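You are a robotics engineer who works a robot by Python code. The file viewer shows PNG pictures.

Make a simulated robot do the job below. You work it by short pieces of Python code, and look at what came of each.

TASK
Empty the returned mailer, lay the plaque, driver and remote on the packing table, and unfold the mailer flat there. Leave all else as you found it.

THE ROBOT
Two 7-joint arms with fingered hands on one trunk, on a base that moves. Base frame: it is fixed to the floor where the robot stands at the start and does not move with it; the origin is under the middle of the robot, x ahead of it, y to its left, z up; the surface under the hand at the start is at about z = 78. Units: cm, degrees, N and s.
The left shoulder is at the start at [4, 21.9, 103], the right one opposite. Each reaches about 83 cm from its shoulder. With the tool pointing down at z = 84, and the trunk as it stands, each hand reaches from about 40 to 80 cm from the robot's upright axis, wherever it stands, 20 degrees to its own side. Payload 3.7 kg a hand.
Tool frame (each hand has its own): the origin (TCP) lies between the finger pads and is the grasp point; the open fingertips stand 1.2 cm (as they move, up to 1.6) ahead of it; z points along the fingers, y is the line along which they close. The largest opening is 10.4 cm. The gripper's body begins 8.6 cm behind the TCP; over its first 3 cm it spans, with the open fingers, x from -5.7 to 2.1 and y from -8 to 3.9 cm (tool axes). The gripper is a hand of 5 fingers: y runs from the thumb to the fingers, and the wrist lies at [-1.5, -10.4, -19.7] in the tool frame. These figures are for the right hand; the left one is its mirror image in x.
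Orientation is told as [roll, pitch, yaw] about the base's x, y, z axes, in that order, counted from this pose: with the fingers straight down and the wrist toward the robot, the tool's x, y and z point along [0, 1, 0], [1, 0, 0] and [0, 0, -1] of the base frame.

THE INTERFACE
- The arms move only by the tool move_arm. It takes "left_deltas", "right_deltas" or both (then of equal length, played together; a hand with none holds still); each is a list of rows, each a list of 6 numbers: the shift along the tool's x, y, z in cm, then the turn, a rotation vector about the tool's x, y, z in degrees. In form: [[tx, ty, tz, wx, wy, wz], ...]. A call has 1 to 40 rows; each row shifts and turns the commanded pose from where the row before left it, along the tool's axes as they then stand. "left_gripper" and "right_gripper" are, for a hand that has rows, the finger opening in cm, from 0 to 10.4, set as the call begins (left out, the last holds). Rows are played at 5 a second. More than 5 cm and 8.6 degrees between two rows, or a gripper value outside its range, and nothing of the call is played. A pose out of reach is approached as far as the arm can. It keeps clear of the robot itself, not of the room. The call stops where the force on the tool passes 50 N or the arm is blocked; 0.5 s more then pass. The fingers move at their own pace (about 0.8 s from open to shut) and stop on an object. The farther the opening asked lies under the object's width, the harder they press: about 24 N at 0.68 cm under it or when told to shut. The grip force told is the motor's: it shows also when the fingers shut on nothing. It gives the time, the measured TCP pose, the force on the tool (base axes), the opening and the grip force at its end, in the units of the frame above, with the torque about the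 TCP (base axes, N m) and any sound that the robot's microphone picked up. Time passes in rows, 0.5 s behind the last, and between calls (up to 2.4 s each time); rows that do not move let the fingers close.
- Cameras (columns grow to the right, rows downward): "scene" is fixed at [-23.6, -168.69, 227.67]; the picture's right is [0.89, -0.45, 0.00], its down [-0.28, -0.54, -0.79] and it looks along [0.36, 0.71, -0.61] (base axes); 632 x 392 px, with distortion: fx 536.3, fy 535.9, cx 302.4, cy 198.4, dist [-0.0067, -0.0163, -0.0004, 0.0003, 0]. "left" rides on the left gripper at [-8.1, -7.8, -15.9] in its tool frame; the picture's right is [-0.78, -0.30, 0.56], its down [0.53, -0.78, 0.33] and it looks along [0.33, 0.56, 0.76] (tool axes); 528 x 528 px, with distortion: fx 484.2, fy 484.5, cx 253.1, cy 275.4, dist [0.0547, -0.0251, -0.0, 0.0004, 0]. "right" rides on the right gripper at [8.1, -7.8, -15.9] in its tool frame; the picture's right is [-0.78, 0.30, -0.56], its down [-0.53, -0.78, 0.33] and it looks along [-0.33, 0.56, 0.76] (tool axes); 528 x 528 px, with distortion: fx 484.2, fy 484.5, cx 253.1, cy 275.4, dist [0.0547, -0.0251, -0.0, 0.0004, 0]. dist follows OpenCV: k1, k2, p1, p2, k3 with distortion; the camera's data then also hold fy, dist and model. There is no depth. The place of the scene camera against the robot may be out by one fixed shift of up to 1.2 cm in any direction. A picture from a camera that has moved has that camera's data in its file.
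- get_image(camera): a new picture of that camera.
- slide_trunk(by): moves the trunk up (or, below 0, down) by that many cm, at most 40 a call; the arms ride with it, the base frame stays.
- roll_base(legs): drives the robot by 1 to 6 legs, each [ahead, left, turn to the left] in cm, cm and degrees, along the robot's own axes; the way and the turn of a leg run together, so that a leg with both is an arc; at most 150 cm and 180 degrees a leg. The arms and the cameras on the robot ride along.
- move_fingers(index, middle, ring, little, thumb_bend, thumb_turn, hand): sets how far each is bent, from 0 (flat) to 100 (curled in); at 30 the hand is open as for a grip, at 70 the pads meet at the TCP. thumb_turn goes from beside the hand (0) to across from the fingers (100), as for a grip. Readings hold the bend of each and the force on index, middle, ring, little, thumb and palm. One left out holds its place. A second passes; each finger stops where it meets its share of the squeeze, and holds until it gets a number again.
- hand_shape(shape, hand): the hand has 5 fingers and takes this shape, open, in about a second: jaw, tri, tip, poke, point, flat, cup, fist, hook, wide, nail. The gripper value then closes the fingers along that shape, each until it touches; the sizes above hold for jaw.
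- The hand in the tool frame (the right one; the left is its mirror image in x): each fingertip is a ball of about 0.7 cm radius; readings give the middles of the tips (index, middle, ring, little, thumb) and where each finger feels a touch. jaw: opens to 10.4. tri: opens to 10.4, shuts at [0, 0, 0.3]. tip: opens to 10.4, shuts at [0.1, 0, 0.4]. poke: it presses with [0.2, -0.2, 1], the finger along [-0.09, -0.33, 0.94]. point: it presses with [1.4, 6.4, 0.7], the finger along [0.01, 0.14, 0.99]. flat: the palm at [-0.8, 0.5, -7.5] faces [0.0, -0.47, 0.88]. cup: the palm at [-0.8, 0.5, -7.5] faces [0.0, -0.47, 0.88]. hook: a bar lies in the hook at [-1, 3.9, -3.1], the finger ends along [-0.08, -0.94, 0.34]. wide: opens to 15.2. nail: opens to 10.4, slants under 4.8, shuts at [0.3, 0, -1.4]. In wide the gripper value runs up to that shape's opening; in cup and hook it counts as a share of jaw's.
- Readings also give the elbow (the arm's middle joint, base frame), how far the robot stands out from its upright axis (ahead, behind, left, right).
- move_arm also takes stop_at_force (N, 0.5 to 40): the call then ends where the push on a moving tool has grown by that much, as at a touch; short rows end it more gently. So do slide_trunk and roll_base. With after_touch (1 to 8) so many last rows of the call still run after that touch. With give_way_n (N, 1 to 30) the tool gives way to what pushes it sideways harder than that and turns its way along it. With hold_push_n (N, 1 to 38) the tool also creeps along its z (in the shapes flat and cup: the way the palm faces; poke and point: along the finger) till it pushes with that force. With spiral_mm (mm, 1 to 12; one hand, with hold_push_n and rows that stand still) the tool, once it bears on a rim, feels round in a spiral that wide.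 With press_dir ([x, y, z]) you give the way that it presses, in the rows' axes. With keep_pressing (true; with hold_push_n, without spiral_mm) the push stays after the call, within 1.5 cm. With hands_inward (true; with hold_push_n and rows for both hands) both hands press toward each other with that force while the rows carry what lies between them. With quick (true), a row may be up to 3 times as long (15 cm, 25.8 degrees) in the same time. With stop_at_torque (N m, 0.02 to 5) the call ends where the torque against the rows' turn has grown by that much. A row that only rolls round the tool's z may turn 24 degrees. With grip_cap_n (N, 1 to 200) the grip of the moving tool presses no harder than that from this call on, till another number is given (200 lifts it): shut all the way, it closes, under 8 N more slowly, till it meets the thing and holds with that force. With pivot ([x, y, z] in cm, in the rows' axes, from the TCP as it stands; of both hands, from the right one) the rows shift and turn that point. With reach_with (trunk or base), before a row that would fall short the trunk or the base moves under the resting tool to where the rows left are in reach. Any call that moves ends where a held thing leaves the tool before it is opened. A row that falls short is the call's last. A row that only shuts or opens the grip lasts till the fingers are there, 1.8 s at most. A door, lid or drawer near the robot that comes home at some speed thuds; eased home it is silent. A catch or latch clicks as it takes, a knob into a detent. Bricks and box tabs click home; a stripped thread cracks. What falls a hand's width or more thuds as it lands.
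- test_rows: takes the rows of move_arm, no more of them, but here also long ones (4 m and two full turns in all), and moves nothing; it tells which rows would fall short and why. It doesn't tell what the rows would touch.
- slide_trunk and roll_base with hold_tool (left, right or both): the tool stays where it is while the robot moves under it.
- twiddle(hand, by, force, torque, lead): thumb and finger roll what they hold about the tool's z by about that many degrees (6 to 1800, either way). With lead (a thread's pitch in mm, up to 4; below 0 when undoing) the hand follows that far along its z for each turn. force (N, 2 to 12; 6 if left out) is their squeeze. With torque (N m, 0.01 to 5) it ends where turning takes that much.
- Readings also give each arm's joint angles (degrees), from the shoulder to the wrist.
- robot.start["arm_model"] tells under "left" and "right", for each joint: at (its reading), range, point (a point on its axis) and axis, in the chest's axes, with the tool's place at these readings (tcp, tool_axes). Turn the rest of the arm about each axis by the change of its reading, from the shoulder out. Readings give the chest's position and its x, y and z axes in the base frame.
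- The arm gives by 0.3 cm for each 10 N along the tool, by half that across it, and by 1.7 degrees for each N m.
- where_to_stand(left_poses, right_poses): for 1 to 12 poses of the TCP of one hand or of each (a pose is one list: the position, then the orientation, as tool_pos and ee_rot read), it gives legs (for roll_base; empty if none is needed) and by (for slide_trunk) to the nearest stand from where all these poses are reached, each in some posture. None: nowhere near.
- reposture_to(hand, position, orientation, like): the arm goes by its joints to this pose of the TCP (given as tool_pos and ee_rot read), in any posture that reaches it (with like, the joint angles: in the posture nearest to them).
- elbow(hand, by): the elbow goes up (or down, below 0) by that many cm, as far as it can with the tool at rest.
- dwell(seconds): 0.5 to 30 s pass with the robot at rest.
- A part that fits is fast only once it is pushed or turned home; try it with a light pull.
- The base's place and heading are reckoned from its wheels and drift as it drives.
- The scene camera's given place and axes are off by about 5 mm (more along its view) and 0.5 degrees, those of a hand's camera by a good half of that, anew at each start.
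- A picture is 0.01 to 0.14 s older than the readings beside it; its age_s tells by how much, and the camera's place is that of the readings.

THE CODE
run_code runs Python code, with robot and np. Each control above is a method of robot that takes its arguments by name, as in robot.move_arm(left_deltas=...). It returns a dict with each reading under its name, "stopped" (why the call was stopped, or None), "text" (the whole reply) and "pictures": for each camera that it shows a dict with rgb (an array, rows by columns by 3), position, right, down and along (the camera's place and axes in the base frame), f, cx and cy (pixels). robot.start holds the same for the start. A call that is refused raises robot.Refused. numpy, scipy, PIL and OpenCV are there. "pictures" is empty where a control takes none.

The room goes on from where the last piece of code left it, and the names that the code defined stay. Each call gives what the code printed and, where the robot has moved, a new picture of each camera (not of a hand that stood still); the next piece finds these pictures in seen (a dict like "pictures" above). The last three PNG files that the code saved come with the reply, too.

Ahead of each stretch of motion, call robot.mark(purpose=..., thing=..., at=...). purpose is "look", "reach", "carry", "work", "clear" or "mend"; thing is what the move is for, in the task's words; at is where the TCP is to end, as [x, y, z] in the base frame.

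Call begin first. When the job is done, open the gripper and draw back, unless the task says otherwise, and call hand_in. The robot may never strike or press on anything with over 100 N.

Request:
begin()

```text
The code runs in /workdir/runs/start0.
t: 0.0
left_tool_pos: [51.82, 28.01, 87.1]
left_ee_rot: [0.0, 0.0, 0.1]
left_force: [0.7, -0.3, -0.1]
left_ft_torque: [0.01, -0.01, -0.01]
left_opening: 10.35
left_grip_force: 0.2
left_shape: jaw
left_bend: [30.0, 30.0, 30.0, 30.0, 30.0, 97.0]
left_finger forces: [0.0, 0.0, 0.0, 0.1, 0.1, 0.0]
left_fingertips: [[-0.66, 5.82, 0.34], [1.16, 5.9, 0.41], [2.77, 5.98, 0.0], [4.28, 5.81, -1.9], [0.01, -6.02, 0.2]]
left_joint angles: [42.5, 17.5, 1.5, 110.2, 19.1, -115.1, 5.1]
left_elbow: [25.87, 31.55, 82.04]
right_tool_pos: [44.64, -20.67, 90.93]
right_ee_rot: [-0.1, 0.1, -0.1]
right_force: [0.4, 0.2, 0.4]
right_ft_torque: [0.02, -0.01, -0.01]
right_opening: 10.37
right_grip_force: 0.0
right_shape: jaw
right_bend: [30.0, 30.0, 30.0, 30.0, 30.0, 97.0]
right_finger forces: [0.0, 0.0, 0.0, 0.0, 0.0, 0.0]
right_fingertips: [[0.61, 5.81, 0.31], [-1.04, 5.95, 0.48], [-2.8, 5.9, 0.0], [-4.32, 5.75, -1.85], [0.06, -5.96, 0.2]]
right_joint angles: [82.0, 56.7, -63.5, 126.6, 63.9, -93.4, 63.4]
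right_elbow: [22.84, -47.44, 101.2]
trunk travel left (down, up): [-26.7, 20.5]
robot x, y, heading: [-0.05, -0.26, 0.1]
stands out: [59.4, 41.2, 37.4, 54.5]
chest position: [0.16, -0.12, 102.89]
chest axes: [[1.0, 0.0, -0.0015], [0.0, 1.0, 0.0003], [0.0015, -0.0003, 1.0]]
at 0 s; pictures: scene, right, left
```

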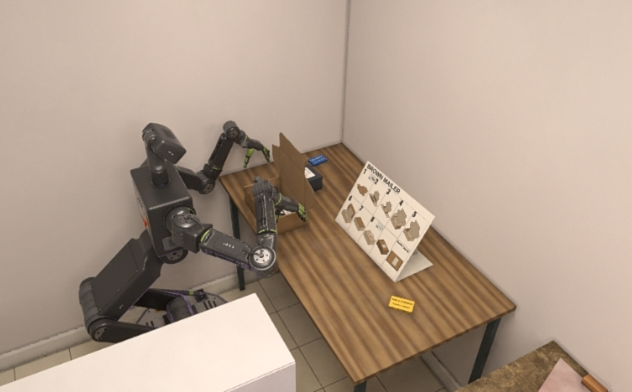

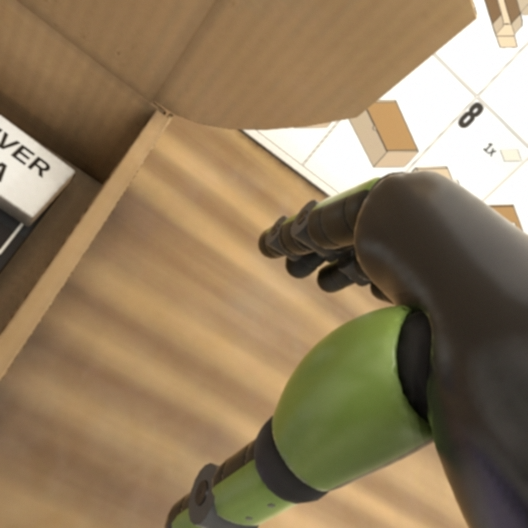

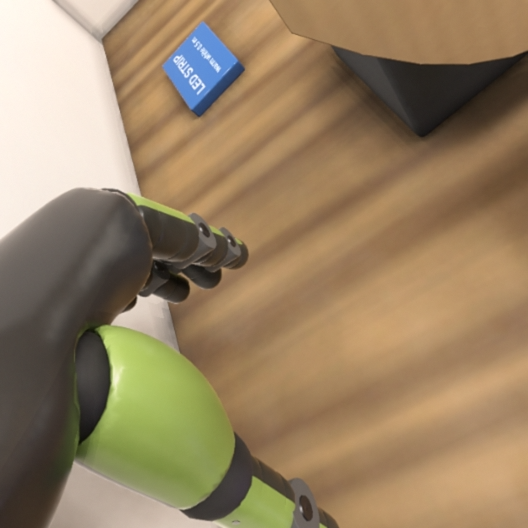

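```python
from PIL import Image
import numpy as np, cv2
print(robot.start.keys())
P=robot.start['pictures']
for k,v in P.items():
    print(k,{a:(b if a!='rgb' else b.shape) for a,b in v.items()})
im=Image.fromarray(P['scene']['rgb'])
im.crop((210,110,370,250)).resize((1280,1120),Image.LANCZOS).save('a.png')
im.crop((320,150,450,320)).resize((1040,1360),Image.LANCZOS).save('b.png')
print(robot.start['arm_model'])
```

```text
dict_keys(['stopped', 'text', 't', 'left_tool_pos', 'left_ee_rot', 'left_force', 'left_ft_torque', 'left_opening', 'left_grip_force', 'left_shape', 'left_bend', 'left_finger forces', 'left_fingertips', 'left_joint angles', 'left_elbow', 'right_tool_pos', 'right_ee_rot', 'right_force', 'right_ft_torque', 'right_opening', 'right_grip_force', 'right_shape', 'right_bend', 'right_finger forces', 'right_fingertips', 'right_joint angles', 'right_elbow', 'trunk travel left (down, up)', 'robot x, y, heading', 'stands out', 'chest position', 'chest axes', 'pictures', 'arm_model'])
scene {'position': array([ -23.6 , -168.69,  227.67]), 'right': array([ 0.8916, -0.4528,  0.    ]), 'down': array([-0.2764, -0.5443, -0.792 ]), 'along': array([ 0.3586,  0.7062, -0.6105]), 'f': 536.3, 'cx': 302.4, 'cy': 198.4, 'fy': 535.9, 'dist': array([-0.0067, -0.0163, -0.0004,  0.0003,  0.    ]), 'model': 'radial', 'age_s': 0.109, 'rgb': (392, 632, 3)}
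right {'position': array([ 36.9 , -12.62, 106.99]), 'right': array([ 0.2961, -0.7771,  0.5554]), 'down': array([-0.7782, -0.5334, -0.3314]), 'along': array([ 0.5538, -0.3341, -0.7627]), 'f': 484.2, 'cx': 253.1, 'cy': 275.4, 'fy': 484.5, 'dist': array([ 0.0547, -0.0251, -0.    ,  0.0004,  0.    ]), 'model': 'radial', 'age_s': 0.038, 'rgb': (528, 528, 3)}
left {'position': array([ 43.91,  20.03, 103.14]), 'right': array([-0.2959, -0.7764, -0.5565]), 'down': array([-0.778 ,  0.5339, -0.3312]), 'along': array([ 0.5542,  0.3349, -0.762 ]), 'f': 484.2, 'cx': 253.1, 'cy': 275.4, 'fy': 484.5, 'dist': array([ 0.0547, -0.0251, -0.    ,  0.0004,  0.    ]), 'model': 'radial', 'age_s': 0.032, 'rgb': (528, 528, 3)}
{'left': {'at': [42.5, 17.45, 1.5, 110.22, 19.15, -115.15, 5.14], 'range': [[-66.0, 170.0], [-23.0, 147.0], [-147.0, 147.0], [2.0, 144.0], [-164.0, 164.0], [-115.0, 115.0], [-172.0, 172.0]], 'point': [[3.85, 15.1, 0.06], [3.85, 21.95, 0.06], [9.99, 24.8, -6.63], [25.78, 31.5, -20.86], [31.84, 31.33, -13.43], [41.05, 29.74, 4.14], [44.36, 29.73, -0.24]], 'axis': [[0.0, -1.0, 0.0003], [0.7363, 0.0002, 0.6767], [-0.6455, -0.2997, 0.7025], [0.2221, -0.9537, -0.2028], [-0.4626, 0.08, -0.883], [-0.0717, -0.996, -0.0527], [-0.6033, 0.0012, 0.7975]], 'slides': [False, False, False, False, False, False, False], 'tcp': [51.53, 28.21, -15.56], 'tool_axes': [[0.0002, 1.0, -0.0014], [1.0, -0.0002, 0.0019], [0.0019, -0.0014, -1.0]]}, 'right': {'at': [82.0, 56.75, -63.46, 126.59, 63.95, -93.44, 63.43], 'range': [[-66.0, 170.0], [-23.0, 147.0], [-147.0, 147.0], [2.0, 144.0], [-164.0, 164.0], [-115.0, 115.0], [-172.0, 172.0]], 'point': [[3.85, -15.03, 0.07], [3.85, -21.88, 0.07], [9.02, -29.84, -0.64], [22.68, -47.43, -1.64], [27.51, -39.82, 1.62], [33.9, -22.05, 7.94], [37.21, -22.05, 3.55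]], 'axis': [[0.0, -1.0, 0.0003], [-0.1377, -0.0003, -0.9905], [0.5431, -0.8363, -0.0753], [-0.2468, -0.2447, 0.9377], [0.3206, 0.8925, 0.3173], [0.7132, -0.4479, 0.5392], [0.603, -0.0003, -0.7978]], 'slides': [False, False, False, False, False, False, False], 'tcp': [44.37, -20.56, -11.77], 'tool_axes': [[0.0007, 1.0, 0.0002], [1.0, -0.0007, 0.0014], [0.0014, 0.0002, -1.0]]}}
at 0 s; pictures: a.png, b.png
```

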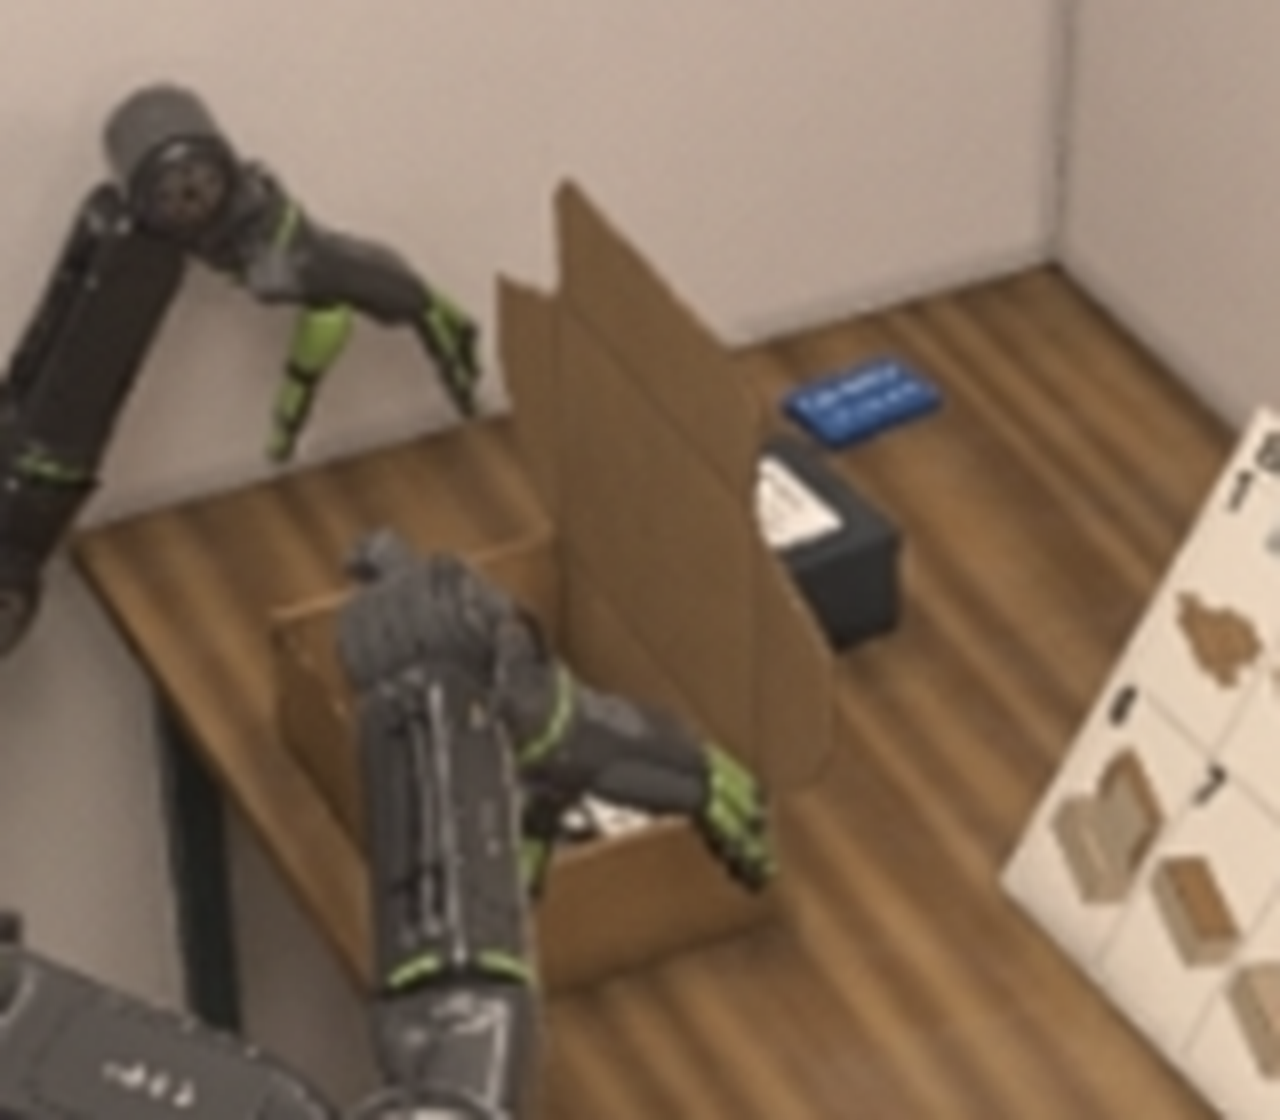

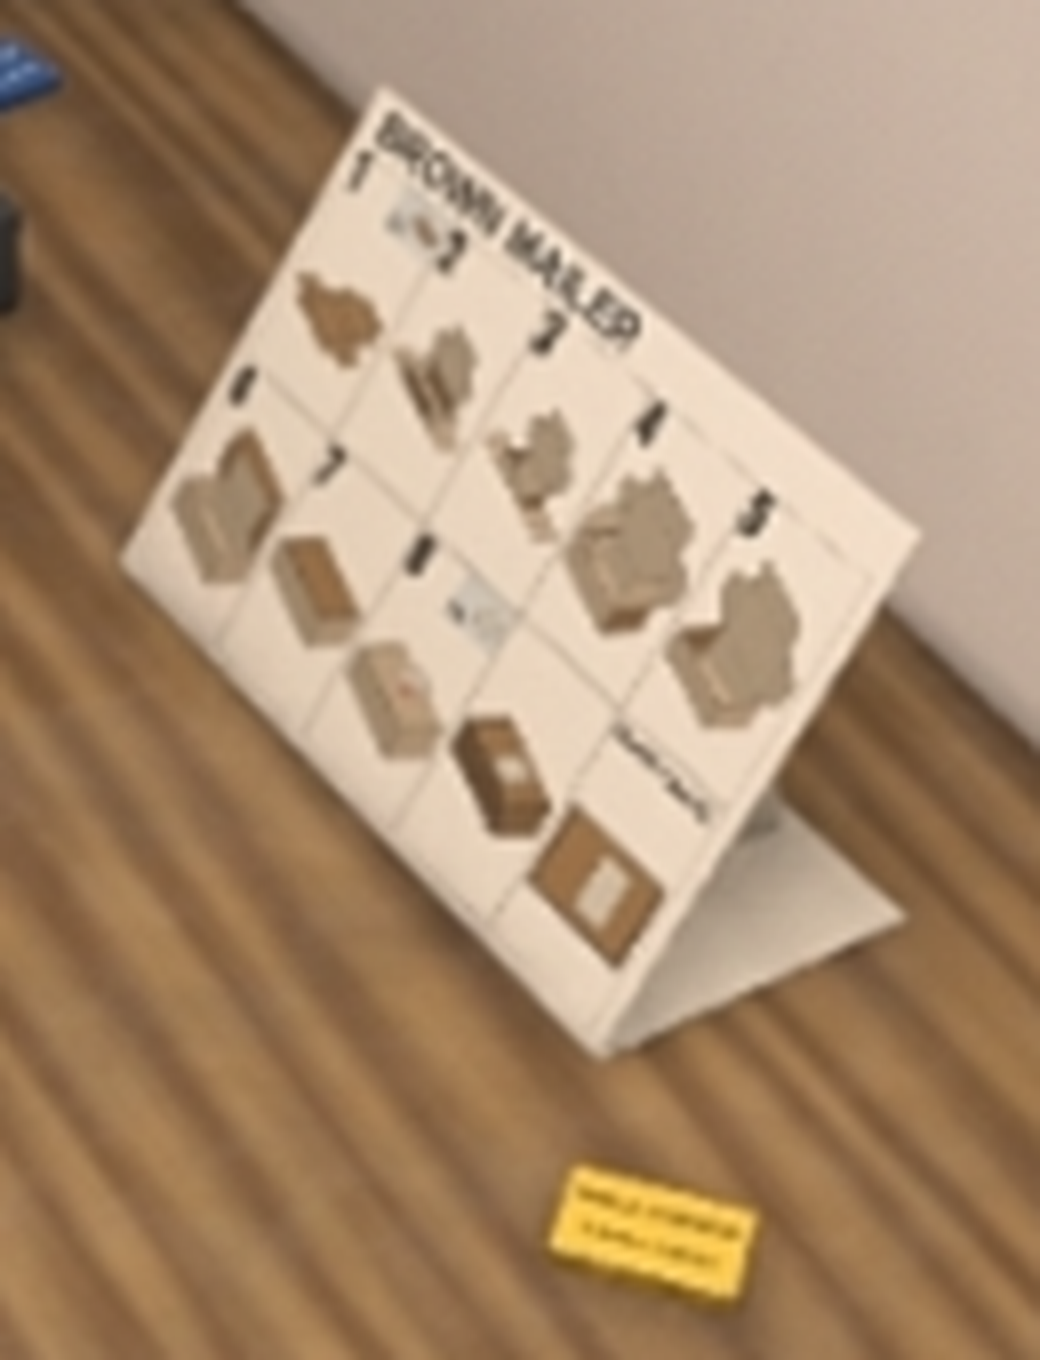

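```python
from scipy.spatial.transform import Rotation as Rot
def K(c): return np.array([[c['f'],0,c['cx']],[0,c.get('fy',c['f']),c['cy']],[0,0,1.]])
def ray(c,u,v):
    p=cv2.undistortPoints(np.array([[[u,v]]],float),K(c),np.array(c['dist'],float))[0,0]
    d=p[0]*np.array(c['right'])+p[1]*np.array(c['down'])+np.array(c['along'])
    return np.array(c['position'],float),d/np.linalg.norm(d)
def onz(c,u,v,z):
    o,d=ray(c,u,v); return o+d*(z-o[2])/d[2]
def onp(c,u,v,ax,val):
    o,d=ray(c,u,v); return o+d*(val-o[ax])/d[ax]
def proj(c,X):
    X=np.atleast_2d(np.array(X,float))-np.array(c['position'])
    Y=np.stack([X@np.array(c['right']),X@np.array(c['down']),X@np.array(c['along'])],1)
    p,_=cv2.projectPoints(Y,np.zeros(3),np.zeros(3),K(c),np.array(c['dist'],float))
    return p[:,0]
def tri(*obs):
    A=np.zeros((3,3));b=np.zeros(3);R=[]
    for c,u,v in obs:
        o,d=ray(c,u,v);M=np.eye(3)-np.outer(d,d);A+=M;b+=M@o;R.append((o,M))
    X=np.linalg.solve(A,b)
    return X.round(2),[round(float(np.linalg.norm(M@(X-o))),2) for o,M in R]
np.set_printoptions(precision=2,suppress=True,linewidth=160)
S0=P['scene'];R0=P['right'];L0=P['left']
def a2s(u,v): return 210+u/8-0.5,110+v/8-0.5
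def b2s(u,v): return 320+u/8-0.5,150+v/8-0.5
for n,p in dict(tNL=a2s(72,540),tFL=a2s(1055,262),tFR=(516,309),tNR=(353,384),cardL=b2s(120,565),cardR=b2s(603,1060),cardback=b2s(905,915),yel=b2s(650,1240),blue=a2s(860,410),boxBR=a2s(778,918),boxFR=a2s(545,990),darkA=a2s(838,652),darkB=a2s(897,628)).items():
    print(n,onz(S0,*p,78))
print('dark corner',tri((S0,*a2s(838,652)),(L0,423,137)))
print('left cam dark',onz(L0,423,137,78), 'table corner',onz(L0,103,38,78))
print(tri((S0,*a2s(1055,262)),(L0,103,38)))
print('box back right top',tri((S0,*a2s(765,800)),(R0,165,112)))
for z in (84,85,86,87):
    print(z,onz(R0,165,112,z),onz(R0,0,365,z),onz(S0,*a2s(278,612),z),onz(S0,*a2s(550,530),z))
Image.fromarray(R0['rgb']).resize((1056,1056),Image.LANCZOS).save('a.png')
Image.fromarray(S0['rgb']).resize((1896,1176),Image.LANCZOS).save('b.png')
```

```text
tNL [35.9  37.84 78.  ]
tFL [104.74  38.52  78.  ]
tFR [103.42 -88.87  78.  ]
tNR [ 35.06 -88.44  78.  ]
cardL [ 69.74 -15.66  78.  ]
cardR [ 72.07 -57.96  78.  ]
cardback [ 90.96 -56.62  78.  ]
yel [ 67.56 -68.2   78.  ]
blue [84.91 28.79 78.  ]
boxBR [ 57.73 -12.66  78.  ]
boxFR [ 44.1 -12.3  78. ]
darkA [71.79  6.98 78.  ]
darkB [75.97  7.49 78.  ]
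dark corner (array([74.93, 16.6 , 67.89]), [2.81, 2.81])
left cam dark [63.5  17.53 78.  ] table corner [103.27  38.32  78.  ]
(array([105.02,  38.95,  77.45]), [0.2, 0.2])
box back right top (array([ 56.82, -13.07,  87.02]), [0.21, 0.21])
84 [ 60.16 -13.08  84.  ] [ 42.27 -13.25  84.  ] [41.49 17.61 84.  ] [58.6  17.95 84.  ]
85 [ 59.15 -13.06  85.  ] [ 42.04 -13.23  85.  ] [41.04 16.32 85.  ] [58.02 16.65 85.  ]
86 [ 58.13 -13.04  86.  ] [ 41.8 -13.2  86. ] [40.59 15.02 86.  ] [57.45 15.35 86.  ]
87 [ 57.12 -13.02  87.  ] [ 41.57 -13.17  87.  ] [40.14 13.72 87.  ] [56.88 14.05 87.  ]
at 0 s; pictures: a.png, b.png
```

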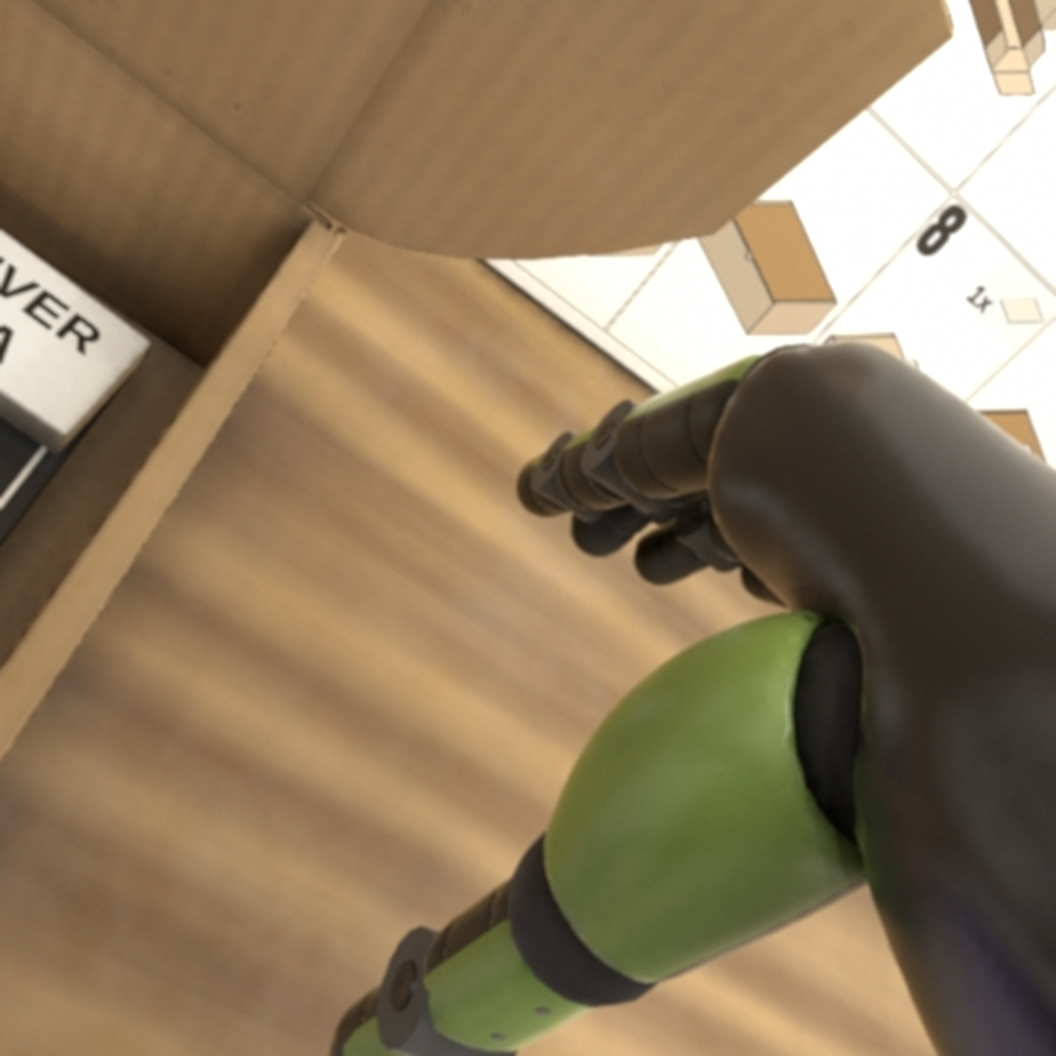

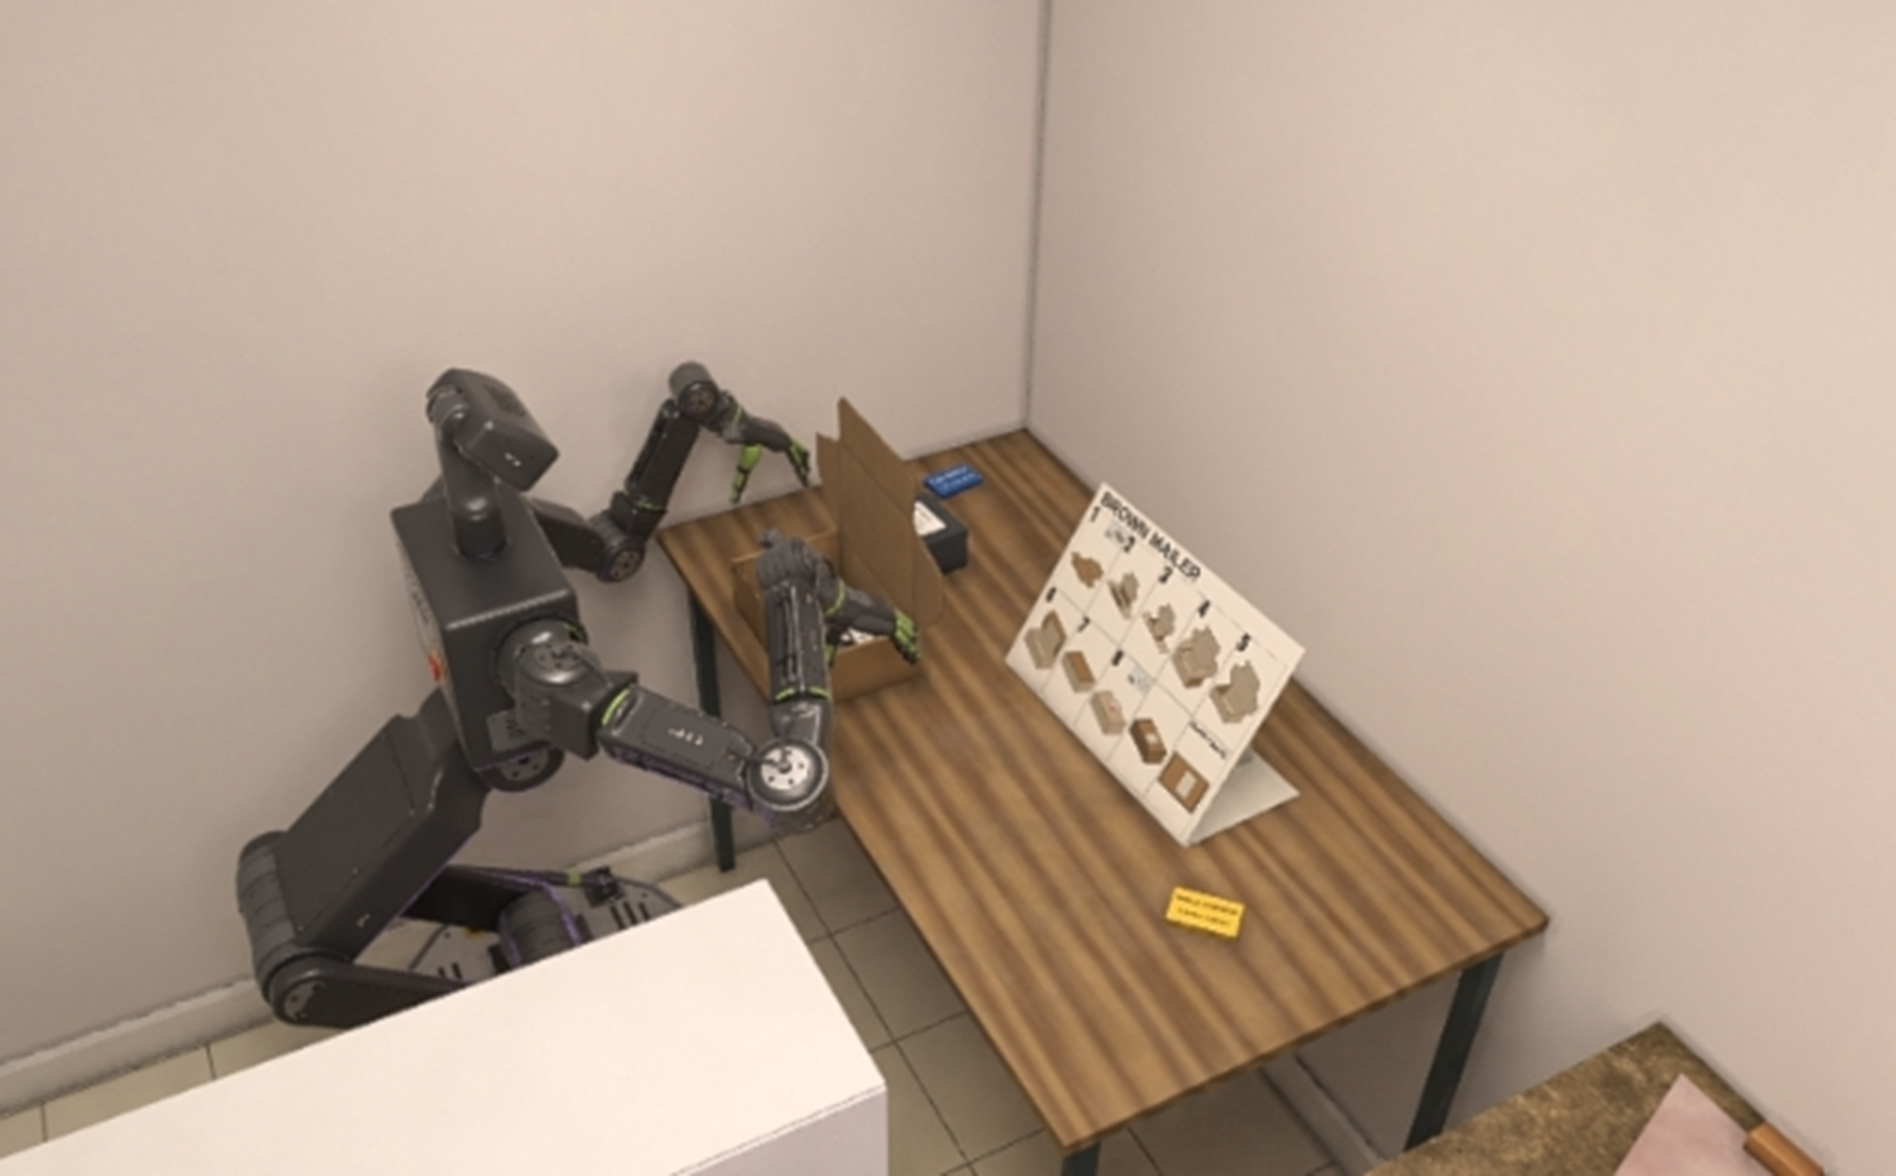

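```python
for n,p in dict(tuckTL=(567,178),lidTL=(558,288),lidBL=(565,585),lidTR=(755,510),dustTL=(498,272),dustTLin=(553,295),tuckTR=(755,385),dustR=(835,660),dustR2=(828,760)).items():
    print(n,[onp(S0,*a2s(*p),0,x) for x in (55,57,59)], 'y',onp(S0,*a2s(*p),1,14),onp(S0,*a2s(*p),1,-12.5))
print(tri((S0,*a2s(835,660)),(R0,476,17)),tri((S0,*a2s(828,760)),(R0,358,117)))
for z in (82,83,84,85,86):
    print(z,[onz(S0,*a2s(*p),z) for p in [(897,535),(793,570),(790,432)]])
im=Image.fromarray(L0['rgb']); im.crop((240,0,528,180)).resize((1440,900),Image.LANCZOS).save('a.png')
ims=[robot.get_image(camera='scene') for i in range(8)]
print(ims[0].keys())
avg=np.mean([i['pictures']['scene']['rgb'].astype(float) for i in ims],0)
Image.fromarray(avg.astype(np.uint8)).crop((285,140,345,205)).resize((1200,1300),Image.BICUBIC).save('b.png')
print(ims[-1]['t'] if 't' in ims[-1] else None)
```

```text
tuckTL [array([ 55.  ,   6.11, 114.74]), array([ 57.  ,  10.56, 111.87]), array([ 59.  ,  15.  , 108.99])] y [ 58.55  14.   109.64] [ 46.63 -12.5  126.76]
lidTL [array([ 55.  ,   7.67, 107.23]), array([ 57.  ,  12.16, 104.16]), array([ 59.  ,  16.65, 101.1 ])] y [ 57.82  14.   102.91] [ 46.01 -12.5  121.  ]
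lidBL [array([55.  ,  7.97, 87.69]), array([57.  , 12.46, 84.12]), array([59.  , 16.96, 80.56])] y [57.68 14.   82.91] [ 45.89 -12.5  103.91]
lidTR [array([ 55.  , -15.18, 107.19]), array([ 57.  , -11.27, 104.12]), array([ 59.  ,  -7.37, 101.05])] y [69.94 14.   84.29] [ 56.37 -12.5  105.08]
dustTL [array([ 55.  ,  15.63, 103.82]), array([ 57.  ,  20.32, 100.67]), array([59.  , 25.01, 97.52])] y [ 54.3   14.   104.92] [ 43.   -12.5  122.72]
dustTLin [array([ 55.  ,   8.35, 106.42]), array([ 57.  ,  12.85, 103.33]), array([ 59.  ,  17.36, 100.25])] y [ 57.51  14.   102.55] [ 45.74 -12.5  120.7 ]
tuckTR [array([ 55.  , -15.15, 114.48]), array([ 57.  , -11.24, 111.6 ]), array([ 59.  ,  -7.34, 108.72])] y [69.92 14.   92.99] [ 56.36 -12.5  112.52]
dustR [array([ 55.  , -23.65, 103.67]), array([ 57.  , -19.96, 100.51]), array([ 59.  , -16.27,  97.36])] y [75.4  14.   71.48] [ 61.04 -12.5   94.13]
dustR2 [array([ 55.  , -23.1 ,  97.15]), array([ 57.  , -19.39,  93.83]), array([ 59.  , -15.69,  90.51])] y [75.03 14.   63.89] [ 60.72 -12.5   87.65]
(array([ 56.94, -20.1 , 100.71]), [0.07, 0.07]) (array([ 56.65, -20.15,  94.66]), [0.15, 0.15])
82 [array([77.7 , 10.85, 82.  ]), array([70.63, 10.49, 82.  ]), array([77.09, 23.31, 82.  ])]
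83 [array([77.01,  9.62, 83.  ]), array([69.99,  9.26, 83.  ]), array([76.39, 22.  , 83.  ])]
84 [array([76.31,  8.39, 84.  ]), array([69.34,  8.03, 84.  ]), array([75.7 , 20.68, 84.  ])]
85 [array([75.62,  7.15, 85.  ]), array([68.69,  6.8 , 85.  ]), array([75.01, 19.36, 85.  ])]
86 [array([74.92,  5.92, 86.  ]), array([68.04,  5.57, 86.  ]), array([74.32, 18.04, 86.  ])]
dict_keys(['stopped', 'text', 'taken', 'pictures'])
None
at 0 s; pictures: a.png, b.png
```

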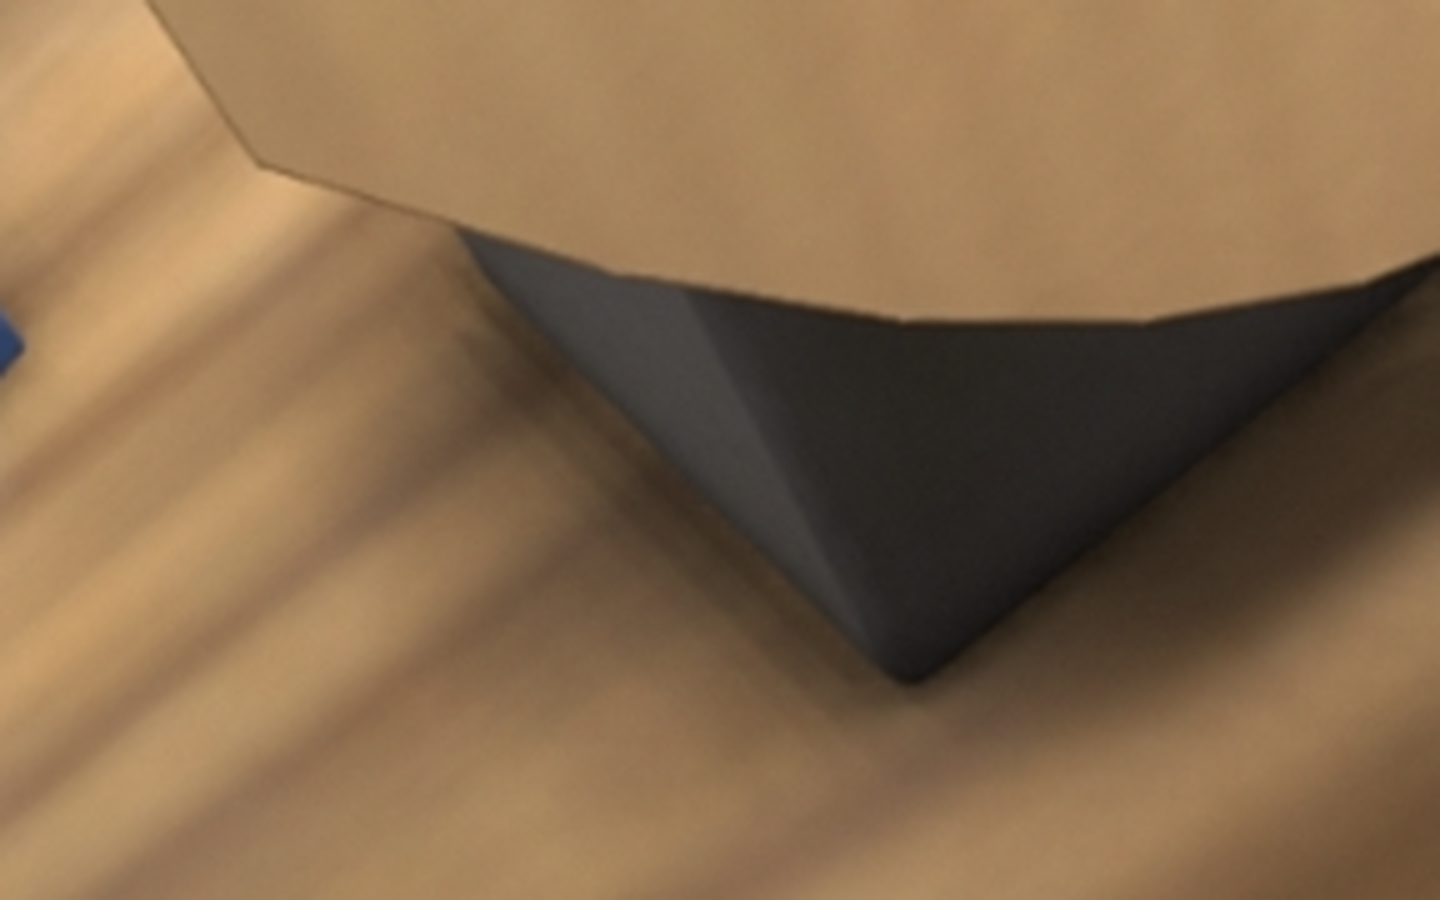

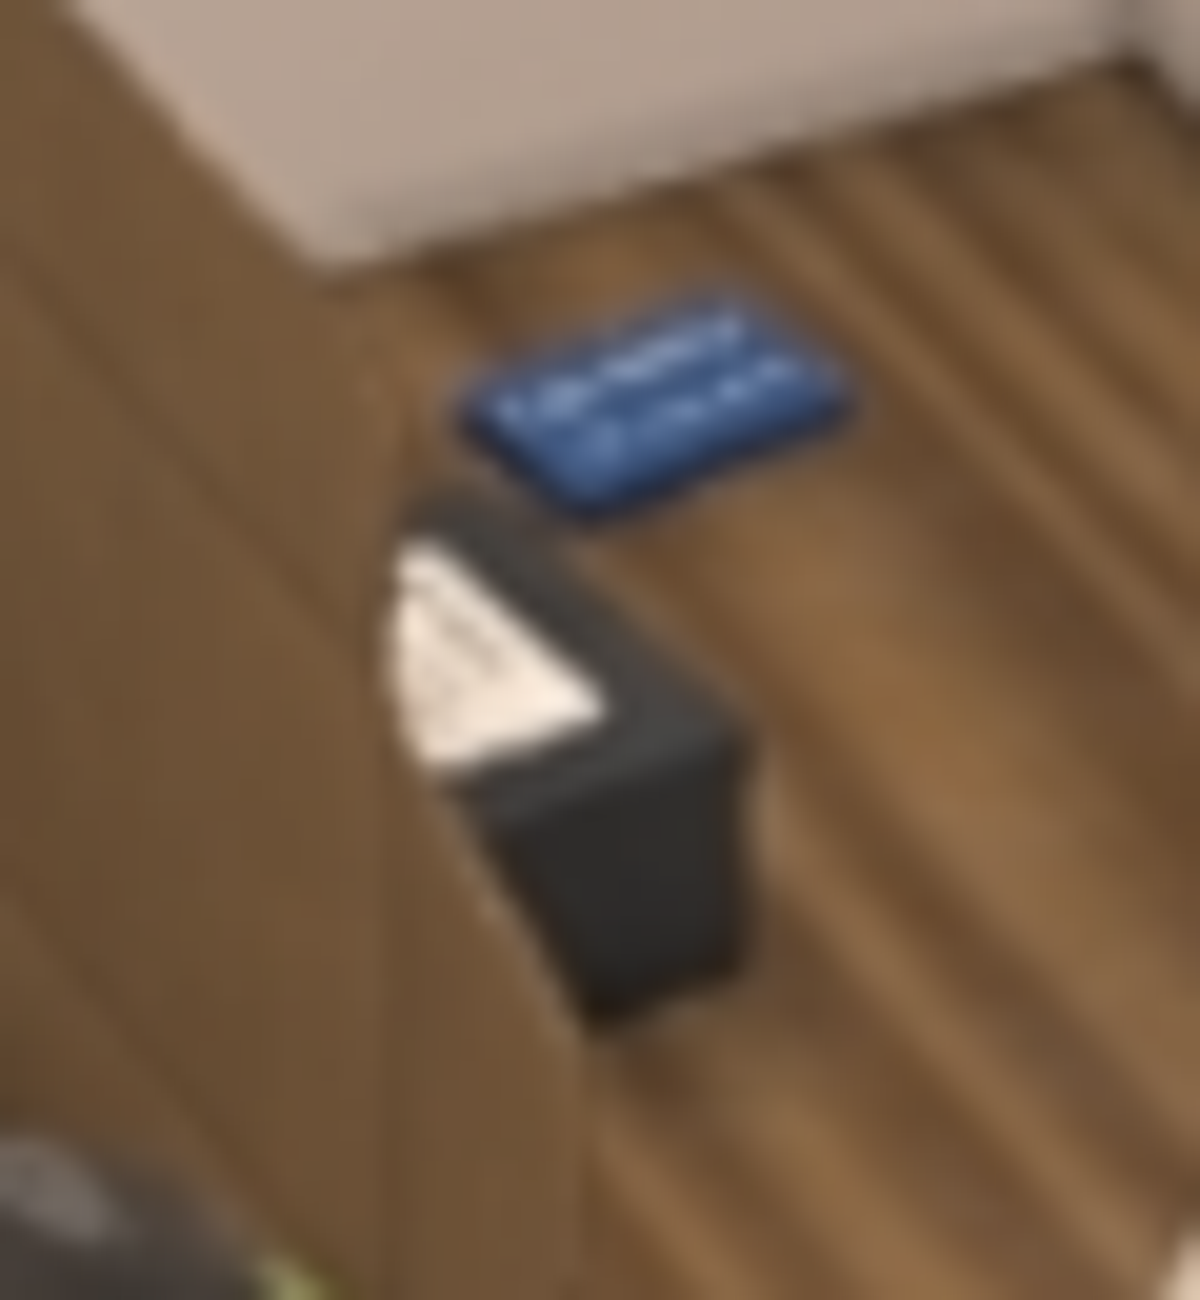

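```python
import itertools
try:
    import matplotlib; print('mpl')
except Exception as e: print(e)
try:
    import shapely; print('shapely')
except Exception as e: print(e)
for z in (75,90,100,110,120): print('cab',z,onz(S0,255,293,z),onz(S0,295,362,z),onz(S0,0,387,z))
print([onz(S0,*b2s(*p),79.2) for p in [(575,1165),(758,1210),(735,1295),(550,1245)]])
print([onz(L0,*p,79.5) for p in [(203,21),(240,62),(193,108),(163,66)]])
print('card top',tri((S0,*b2s(385,88)),(dict(S0),*b2s(385,88))) if 0 else onp(S0,*b2s(385,88),1,-15.2),onp(S0,*b2s(920,530),1,-57.3))
print('card edge R cam',onz(R0,240,130,78),onz(R0,327,196,78))
def blank(L=27,W=17,H=9,ear=8):
    h=L/2;w=W/2
    ps=[[(-w,-h-2*H-1),(w,-h-2*H-1),(w,h+2*H+1),(-w,h+2*H+1)],
        [(-w-H,-h+.7-ear),(-w,-h+.7-ear),(-w,h-.7+ear),(-w-H,h-.7+ear)],
        [(w+H,-h+.7-ear),(w,-h+.7-ear),(w,h-.7+ear),(w+H,h-.7+ear)],
        [(w+H,-12.3),(w+H+3,-17),(w+H+7.5,-20.3),(w+H+14,-20.3),(w+H+W,-12.3),(w+H+W+7.5,-11.5),(w+H+W+7.5,11.5),(w+H+W,12.3),(w+H+14,20.3),(w+H+7.5,20.3),(w+H+3,17),(w+H,12.3)]]
    return [np.array(p,float) for p in ps]
obs=dict(card=[(69.7,-15.7),(72.1,-58),(91,-56.6),(88.6,-14.5)],dark=[(63.5,7),(76,7.3),(76,19),(63.5,18)],led=[(79,24),(90,24),(90,33),(79,33)],yel=[(62,-68),(69,-75),(73,-70),(66,-62)])
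from scipy.signal import fftconvolve
res=0.5;X0,Y0=-20,-130;NX,NY=300,400
def rast(polys,x0,y0,nx,ny):
    m=np.zeros((nx,ny),np.uint8)
    for p in polys:
        p=np.array(p,float); q=np.stack([(p[:,1]-y0)/res,(p[:,0]-x0)/res],1)
        cv2.fillPoly(m,[np.round(q*16).astype(np.int32)],1,shift=4)
    return m
def search(obs,bl):
    O=rast(list(obs.values())+[[(-20,39),(130,39),(130,70),(-20,70)],[(105,-130),(130,-130),(130,70),(105,70)]],X0,Y0,NX,NY).astype(float)
    T=rast([[(35.5,38),(104.5,38.5),(103.5,-88.8),(35.1,-88.5)]],X0,Y0,NX,NY).astype(float)
    out=[]
    for th in range(-180,180,5):
        c,s=np.cos(np.radians(th)),np.sin(np.radians(th));M=np.array([[c,-s],[s,c]])
        B=rast([p@M.T for p in bl],-50,-50,201,201).astype(float)
        col=fftconvolve(O,B[::-1,::-1],'same');on=fftconvolve(T,B[::-1,::-1],'same')/B.sum()
        on[col>0.5]=0;i,j=np.unravel_index(on.argmax(),on.shape)
        out.append((th,round(on.max(),2),X0+i*res,Y0+j*res))
    return out
out=search(obs,blank())
print(out)
```

```text
No module named 'matplotlib'
No module named 'shapely'
cab 75 [ 23.38 -36.42  75.  ] [ 23.28 -70.9   75.  ] [-65.69 -36.74  75.  ]
cab 90 [ 18.77 -49.42  90.  ] [ 18.67 -80.5   90.  ] [-61.56 -49.7   90.  ]
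cab 100 [ 15.69 -58.08 100.  ] [ 15.6  -86.91 100.  ] [-58.8  -58.34 100.  ]
cab 110 [ 12.61 -66.75 110.  ] [ 12.53 -93.32 110.  ] [-56.04 -66.99 110.  ]
cab 120 [  9.54 -75.41 120.  ] [  9.46 -99.72 120.  ] [-53.29 -75.63 120.  ]
[array([ 66.38, -63.72,  79.2 ]), array([ 72.24, -69.76,  79.2 ]), array([ 68.34, -73.36,  79.2 ]), array([ 62.64, -67.2 ,  79.2 ])]
[array([87.68, 26.13, 79.5 ]), array([79.28, 24.85, 79.5 ]), array([78.89, 30.12, 79.5 ]), array([86.89, 31.42, 79.5 ])]
card top [ 84.7  -15.2  104.26] [ 86.31 -57.3  104.86]
card edge R cam [ 70.14 -19.19  78.  ] [ 70.63 -29.59  78.  ]
[(-180, np.float64(0.68), np.float64(51.5), np.float64(-40.5)), (-175, np.float64(0.68), np.float64(51.5), np.float64(-34.5)), (-170, np.float64(0.66), np.float64(50.0), np.float64(-34.0)), (-165, np.float64(0.63), np.float64(48.5), np.float64(-34.0)), (-160, np.float64(0.61), np.float64(47.5), np.float64(-34.0)), (-155, np.float64(0.61), np.float64(48.0), np.float64(-2.0)), (-150, np.float64(0.57), np.float64(46.5), np.float64(-4.5)), (-145, np.float64(0.53), np.float64(44.5), np.float64(-7.0)), (-140, np.float64(0.52), np.float64(43.5), np.float64(-38.0)), (-135, np.float64(0.51), np.float64(42.5), np.float64(-39.0)), (-130, np.float64(0.49), np.float64(41.0), np.float64(-40.5)), (-125, np.float64(0.49), np.float64(41.0), np.float64(1.0)), (-120, np.float64(0.48), np.float64(40.0), np.float64(-0.5)), (-115, np.float64(0.49), np.float64(39.5), np.float64(-2.0)), (-110, np.float64(0.49), np.float64(39.0), np.float64(-3.5)), (-105, np.float64(0.51), np.float64(38.5), np.float64(-5.0)), (-100, np.float64(0.55), np.float64(39.5), np.float64(-1.0)), (-95, np.float64(0.6), np.float64(40.5), np.float64(-3.5)), (-90, np.float64(0.65), np.float64(42.0), np.float64(-6.0)), (-85, np.float64(0.71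), np.float64(43.5), np.float64(-9.0)), (-80, np.float64(0.76), np.float64(45.0), np.float64(-11.0)), (-75, np.float64(0.73), np.float64(42.5), np.float64(-13.5)), (-70, np.float64(0.7), np.float64(40.5), np.float64(-16.5)), (-65, np.float64(0.69), np.float64(39.0), np.float64(-20.0)), (-60, np.float64(0.67), np.float64(37.0), np.float64(-30.0)), (-55, np.float64(0.66), np.float64(36.0), np.float64(-31.0)), (-50, np.float64(0.64), np.float64(35.0), np.float64(11.0)), (-45, np.float64(0.64), np.float64(34.5), np.float64(9.5)), (-40, np.float64(0.61), np.float64(33.0), np.float64(7.0)), (-35, np.float64(0.58), np.float64(31.5), np.float64(4.0)), (-30, np.float64(0.56), np.float64(30.5), np.float64(1.5)), (-25, np.float64(0.54), np.float64(29.5), np.float64(-1.0)), (-20, np.float64(0.52), np.float64(29.0), np.float64(-3.0)), (-15, np.float64(0.5), np.float64(28.5), np.float64(-5.5)), (-10, np.float64(0.49), np.float64(28.0), np.float64(-6.5)), (-5, np.float64(0.48), np.float64(27.5), np.float64(-46.5)), (0, np.float64(0.5), np.float64(28.5), np.float64(-49.5)), (5, np.float64(0.5), np.float64(28.5), np.float64(-50.0)), (10, np.float64(0.5), np.float64(28.0), np.float64(-52.0)), (15, np.float64(0.49), np.float64(27.5), np.float64(-54.0)), (20, np.float64(0.5), np.float64(27.5), np.float64(-50.5)), (25, np.float64(0.56), np.float64(30.0), np.float64(-20.5)), (30, np.float64(0.59), np.float64(31.5), np.float64(-23.0)), (35, np.float64(0.59), np.float64(32.0), np.float64(-26.5)), (40, np.float64(0.6), np.float64(32.5), np.float64(-30.5)), (45, np.float64(0.62), np.float64(33.0), np.float64(-34.5)), (50, np.float64(0.65), np.float64(35.0), np.float64(-24.5)), (55, np.float64(0.68), np.float64(36.5), np.float64(-63.0)), (60, np.float64(0.69), np.float64(38.0), np.float64(-28.5)),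 (65, np.float64(0.67), np.float64(38.0), np.float64(-43.0)), (70, np.float64(0.65), np.float64(37.5), np.float64(-44.0)), (75, np.float64(0.62), np.float64(37.0), np.float64(-45.0)), (80, np.float64(0.61), np.float64(38.0), np.float64(-5.5)), (85, np.float64(0.58), np.float64(37.5), np.float64(-50.5)), (90, np.float64(0.65), np.float64(42.0), np.float64(-5.5)), (95, np.float64(0.66), np.float64(43.5), np.float64(-9.0)), (100, np.float64(0.67), np.float64(45.0), np.float64(-11.0)), (105, np.float64(0.65), np.float64(45.0), np.float64(-12.5)), (110, np.float64(0.61), np.float64(44.0), np.float64(-15.0)), (115, np.float64(0.57), np.float64(43.0), np.float64(-18.0)), (120, np.float64(0.54), np.float64(42.5), np.float64(-21.0)), (125, np.float64(0.53), np.float64(42.5), np.float64(-23.5)), (130, np.float64(0.52), np.float64(42.5), np.float64(-26.5)), (135, np.float64(0.5), np.float64(42.5), np.float64(-30.0)), (140, np.float64(0.51), np.float64(43.0), np.float64(-61.0)), (145, np.float64(0.54), np.float64(44.5), np.float64(-59.5)), (150, np.float64(0.56), np.float64(46.0), np.float64(-21.0)), (155, np.float64(0.59), np.float64(47.0), np.float64(-22.0)), (160, np.float64(0.62), np.float64(48.0), np.float64(-22.5)), (165, np.float64(0.63), np.float64(48.5), np.float64(-24.5)), (170, np.float64(0.65), np.float64(49.5), np.float64(-26.0)), (175, np.float64(0.68), np.float64(51.5), np.float64(-16.5))]
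at 0 s; pictures: none, as the robot has not moved
```

```python
from scipy.spatial.transform import Slerp
from PIL import ImageDraw
RB=np.array([[0,1,0],[1,0,0],[0,0,-1.]]).T
def RM(rpy): return Rot.from_euler('xyz',rpy,degrees=True).as_matrix()@RB
def RPY(R): return Rot.from_matrix(R@RB.T).as_euler('xyz',degrees=True)
st=dict(robot.start)
cmd={h:(np.array(st[h+'_tool_pos'],float),RM(st[h+'_ee_rot'])) for h in('left','right')}
def meas(h): return np.array(st[h+'_tool_pos'],float),RM(st[h+'_ee_rot'])
def asR(o): 
    o=np.array(o,float); return o if o.shape==(3,3) else RM(o)
def poses2rows(p0,R0_,poses):
    rows=[];p,R=p0,R0_
    for q,Q in poses:
        rows.append([float(x) for x in np.r_[R.T@(q-p),Rot.from_matrix(R.T@Q).as_rotvec(degrees=True)]]);p,R=q,Q
    return rows
def path(p0,R0_,wps,step=3.5,ang=7.5,n=None,smooth=True):
    ps=[np.array(p0,float)]+[np.array(w[0],float) for w in wps]
    Rs=[R0_]
    for w in wps: Rs.append(asR(w[1]) if len(w)>1 and w[1] is not None else Rs[-1])
    L=[max(np.linalg.norm(ps[i+1]-ps[i])/(wps[i][2] if len(wps[i])>2 else step),np.degrees(Rot.from_matrix(Rs[i].T@Rs[i+1]).magnitude())/ang,1e-3) for i in range(len(wps))]
    T=np.r_[0,np.cumsum(L)]
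    if n is None: n=max(1,int(np.ceil(T[-1]-1e-6)))
    ts=np.linspace(0,T[-1],n+1)
    sl=Slerp(T,Rot.from_matrix(np.array(Rs)))
    Pp=np.stack([np.interp(ts,T,[p[k] for p in ps]) for k in range(3)],1)
    if smooth and len(wps)>1 and n>3:
        Pp[1:-1]=0.25*Pp[:-2]+0.5*Pp[1:-1]+0.25*Pp[2:]
    RR=sl(np.clip(ts,0,T[-1])).as_matrix()
    return [(Pp[i],RR[i]) for i in range(1,n+1)]
def show(r,hands=('left','right'),full=False):
    print('t',r.get('t'),'stopped',r.get('stopped'))
    for h in hands:
        print(h,'pos',r[h+'_tool_pos'],'rot',r[h+'_ee_rot'],'F',r[h+'_force'],'T',r[h+'_ft_torque'],'open',r[h+'_opening'],'grip',r[h+'_grip_force'],'ff',r[h+'_finger forces'])
        print('   q',r[h+'_joint angles'],'elbow',r[h+'_elbow'])
    known=('t:','left_','right_','trunk travel','robot x','stands out','chest ')
    ex=[l for l in r['text'].split('\n') if not l.startswith(known) or 'touch' in l]
    if ex: print('   ',' | '.join(ex))
def upd(r):
    for k,v in r.items():
        if k not in('pictures',): st[k]=v
def test(left=None,right=None,**kw):
    a={}
    ps={h:path(*cmd[h],w,**kw) for h,w in(('left',left),('right',right)) if w}
    n=max(len(p) for p in ps.values())
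    for h,w in(('left',left),('right',right)):
        if w: a[h+'_deltas']=poses2rows(*cmd[h],path(*cmd[h],w,**{**kw,'n':n}))
    r=robot.test_rows(**a); print(n,'rows:',r['text']); return r
CAMOFF={'right':np.array([8.1,-7.8,-15.9]),'left':np.array([-8.1,-7.8,-15.9])}
camT={}
for h in('left','right'):
    p,R=meas(h);c=P[h]
    camT[h]={k:R.T@np.array(c[k]) for k in('right','down','along')};camT[h]['position']=R.T@(np.array(c['position'])-p)
def camat(h,p,o):
    R=asR(o);c=dict(P[h])
    for k in('right','down','along'): c[k]=R@camT[h][k]
    c['position']=np.array(p)+R@camT[h]['position'];return c
def boxlines(x0,x1,y0,y1,z0,z1):
    V=[(x,y,z) for x in(x0,x1) for y in(y0,y1) for z in(z0,z1)]
    return [(V[i],V[j]) for i in range(8) for j in range(i) if sum(a!=b for a,b in zip(V[i],V[j]))==1]
def draw(c,lines,img=None,s=1,col=(255,0,0)):
    im=img if img is not None else Image.fromarray(c['rgb']).resize((c['rgb'].shape[1]*s,c['rgb'].shape[0]*s),Image.BICUBIC)
    d=ImageDraw.Draw(im)
    for a,b in lines:
        X=np.linspace(a,b,24);Y=X-np.array(c['position']);dz=Y@np.array(c['along'])
        ok=dz>0.6*np.linalg.norm(Y,axis=1)
        if ok.sum()>1: d.line([tuple((q+.5)*s-.5) for q in proj(c,X[ok])],fill=col,width=1)
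    return im
BL=boxlines(40,57,-13,14,78,87)+boxlines(57,57.01,-12,13,87,104)
ims=[]
for p,o in [((44,-8,104),(0,0,0)),((42,-8,104),(0,15,0)),((43,-6,104),(12,15,0)),((43,-8,104),(10,15,20)),((43,-4,101),(15,15,0)),((42,-4,106),(10,20,0))]:
    ims.append(np.array(draw(camat('right',p,o),BL)))
Image.fromarray(np.vstack([np.hstack(ims[:3]),np.hstack(ims[3:])])).save('a.png')
```

```text
at 0 s; pictures: a.png
```

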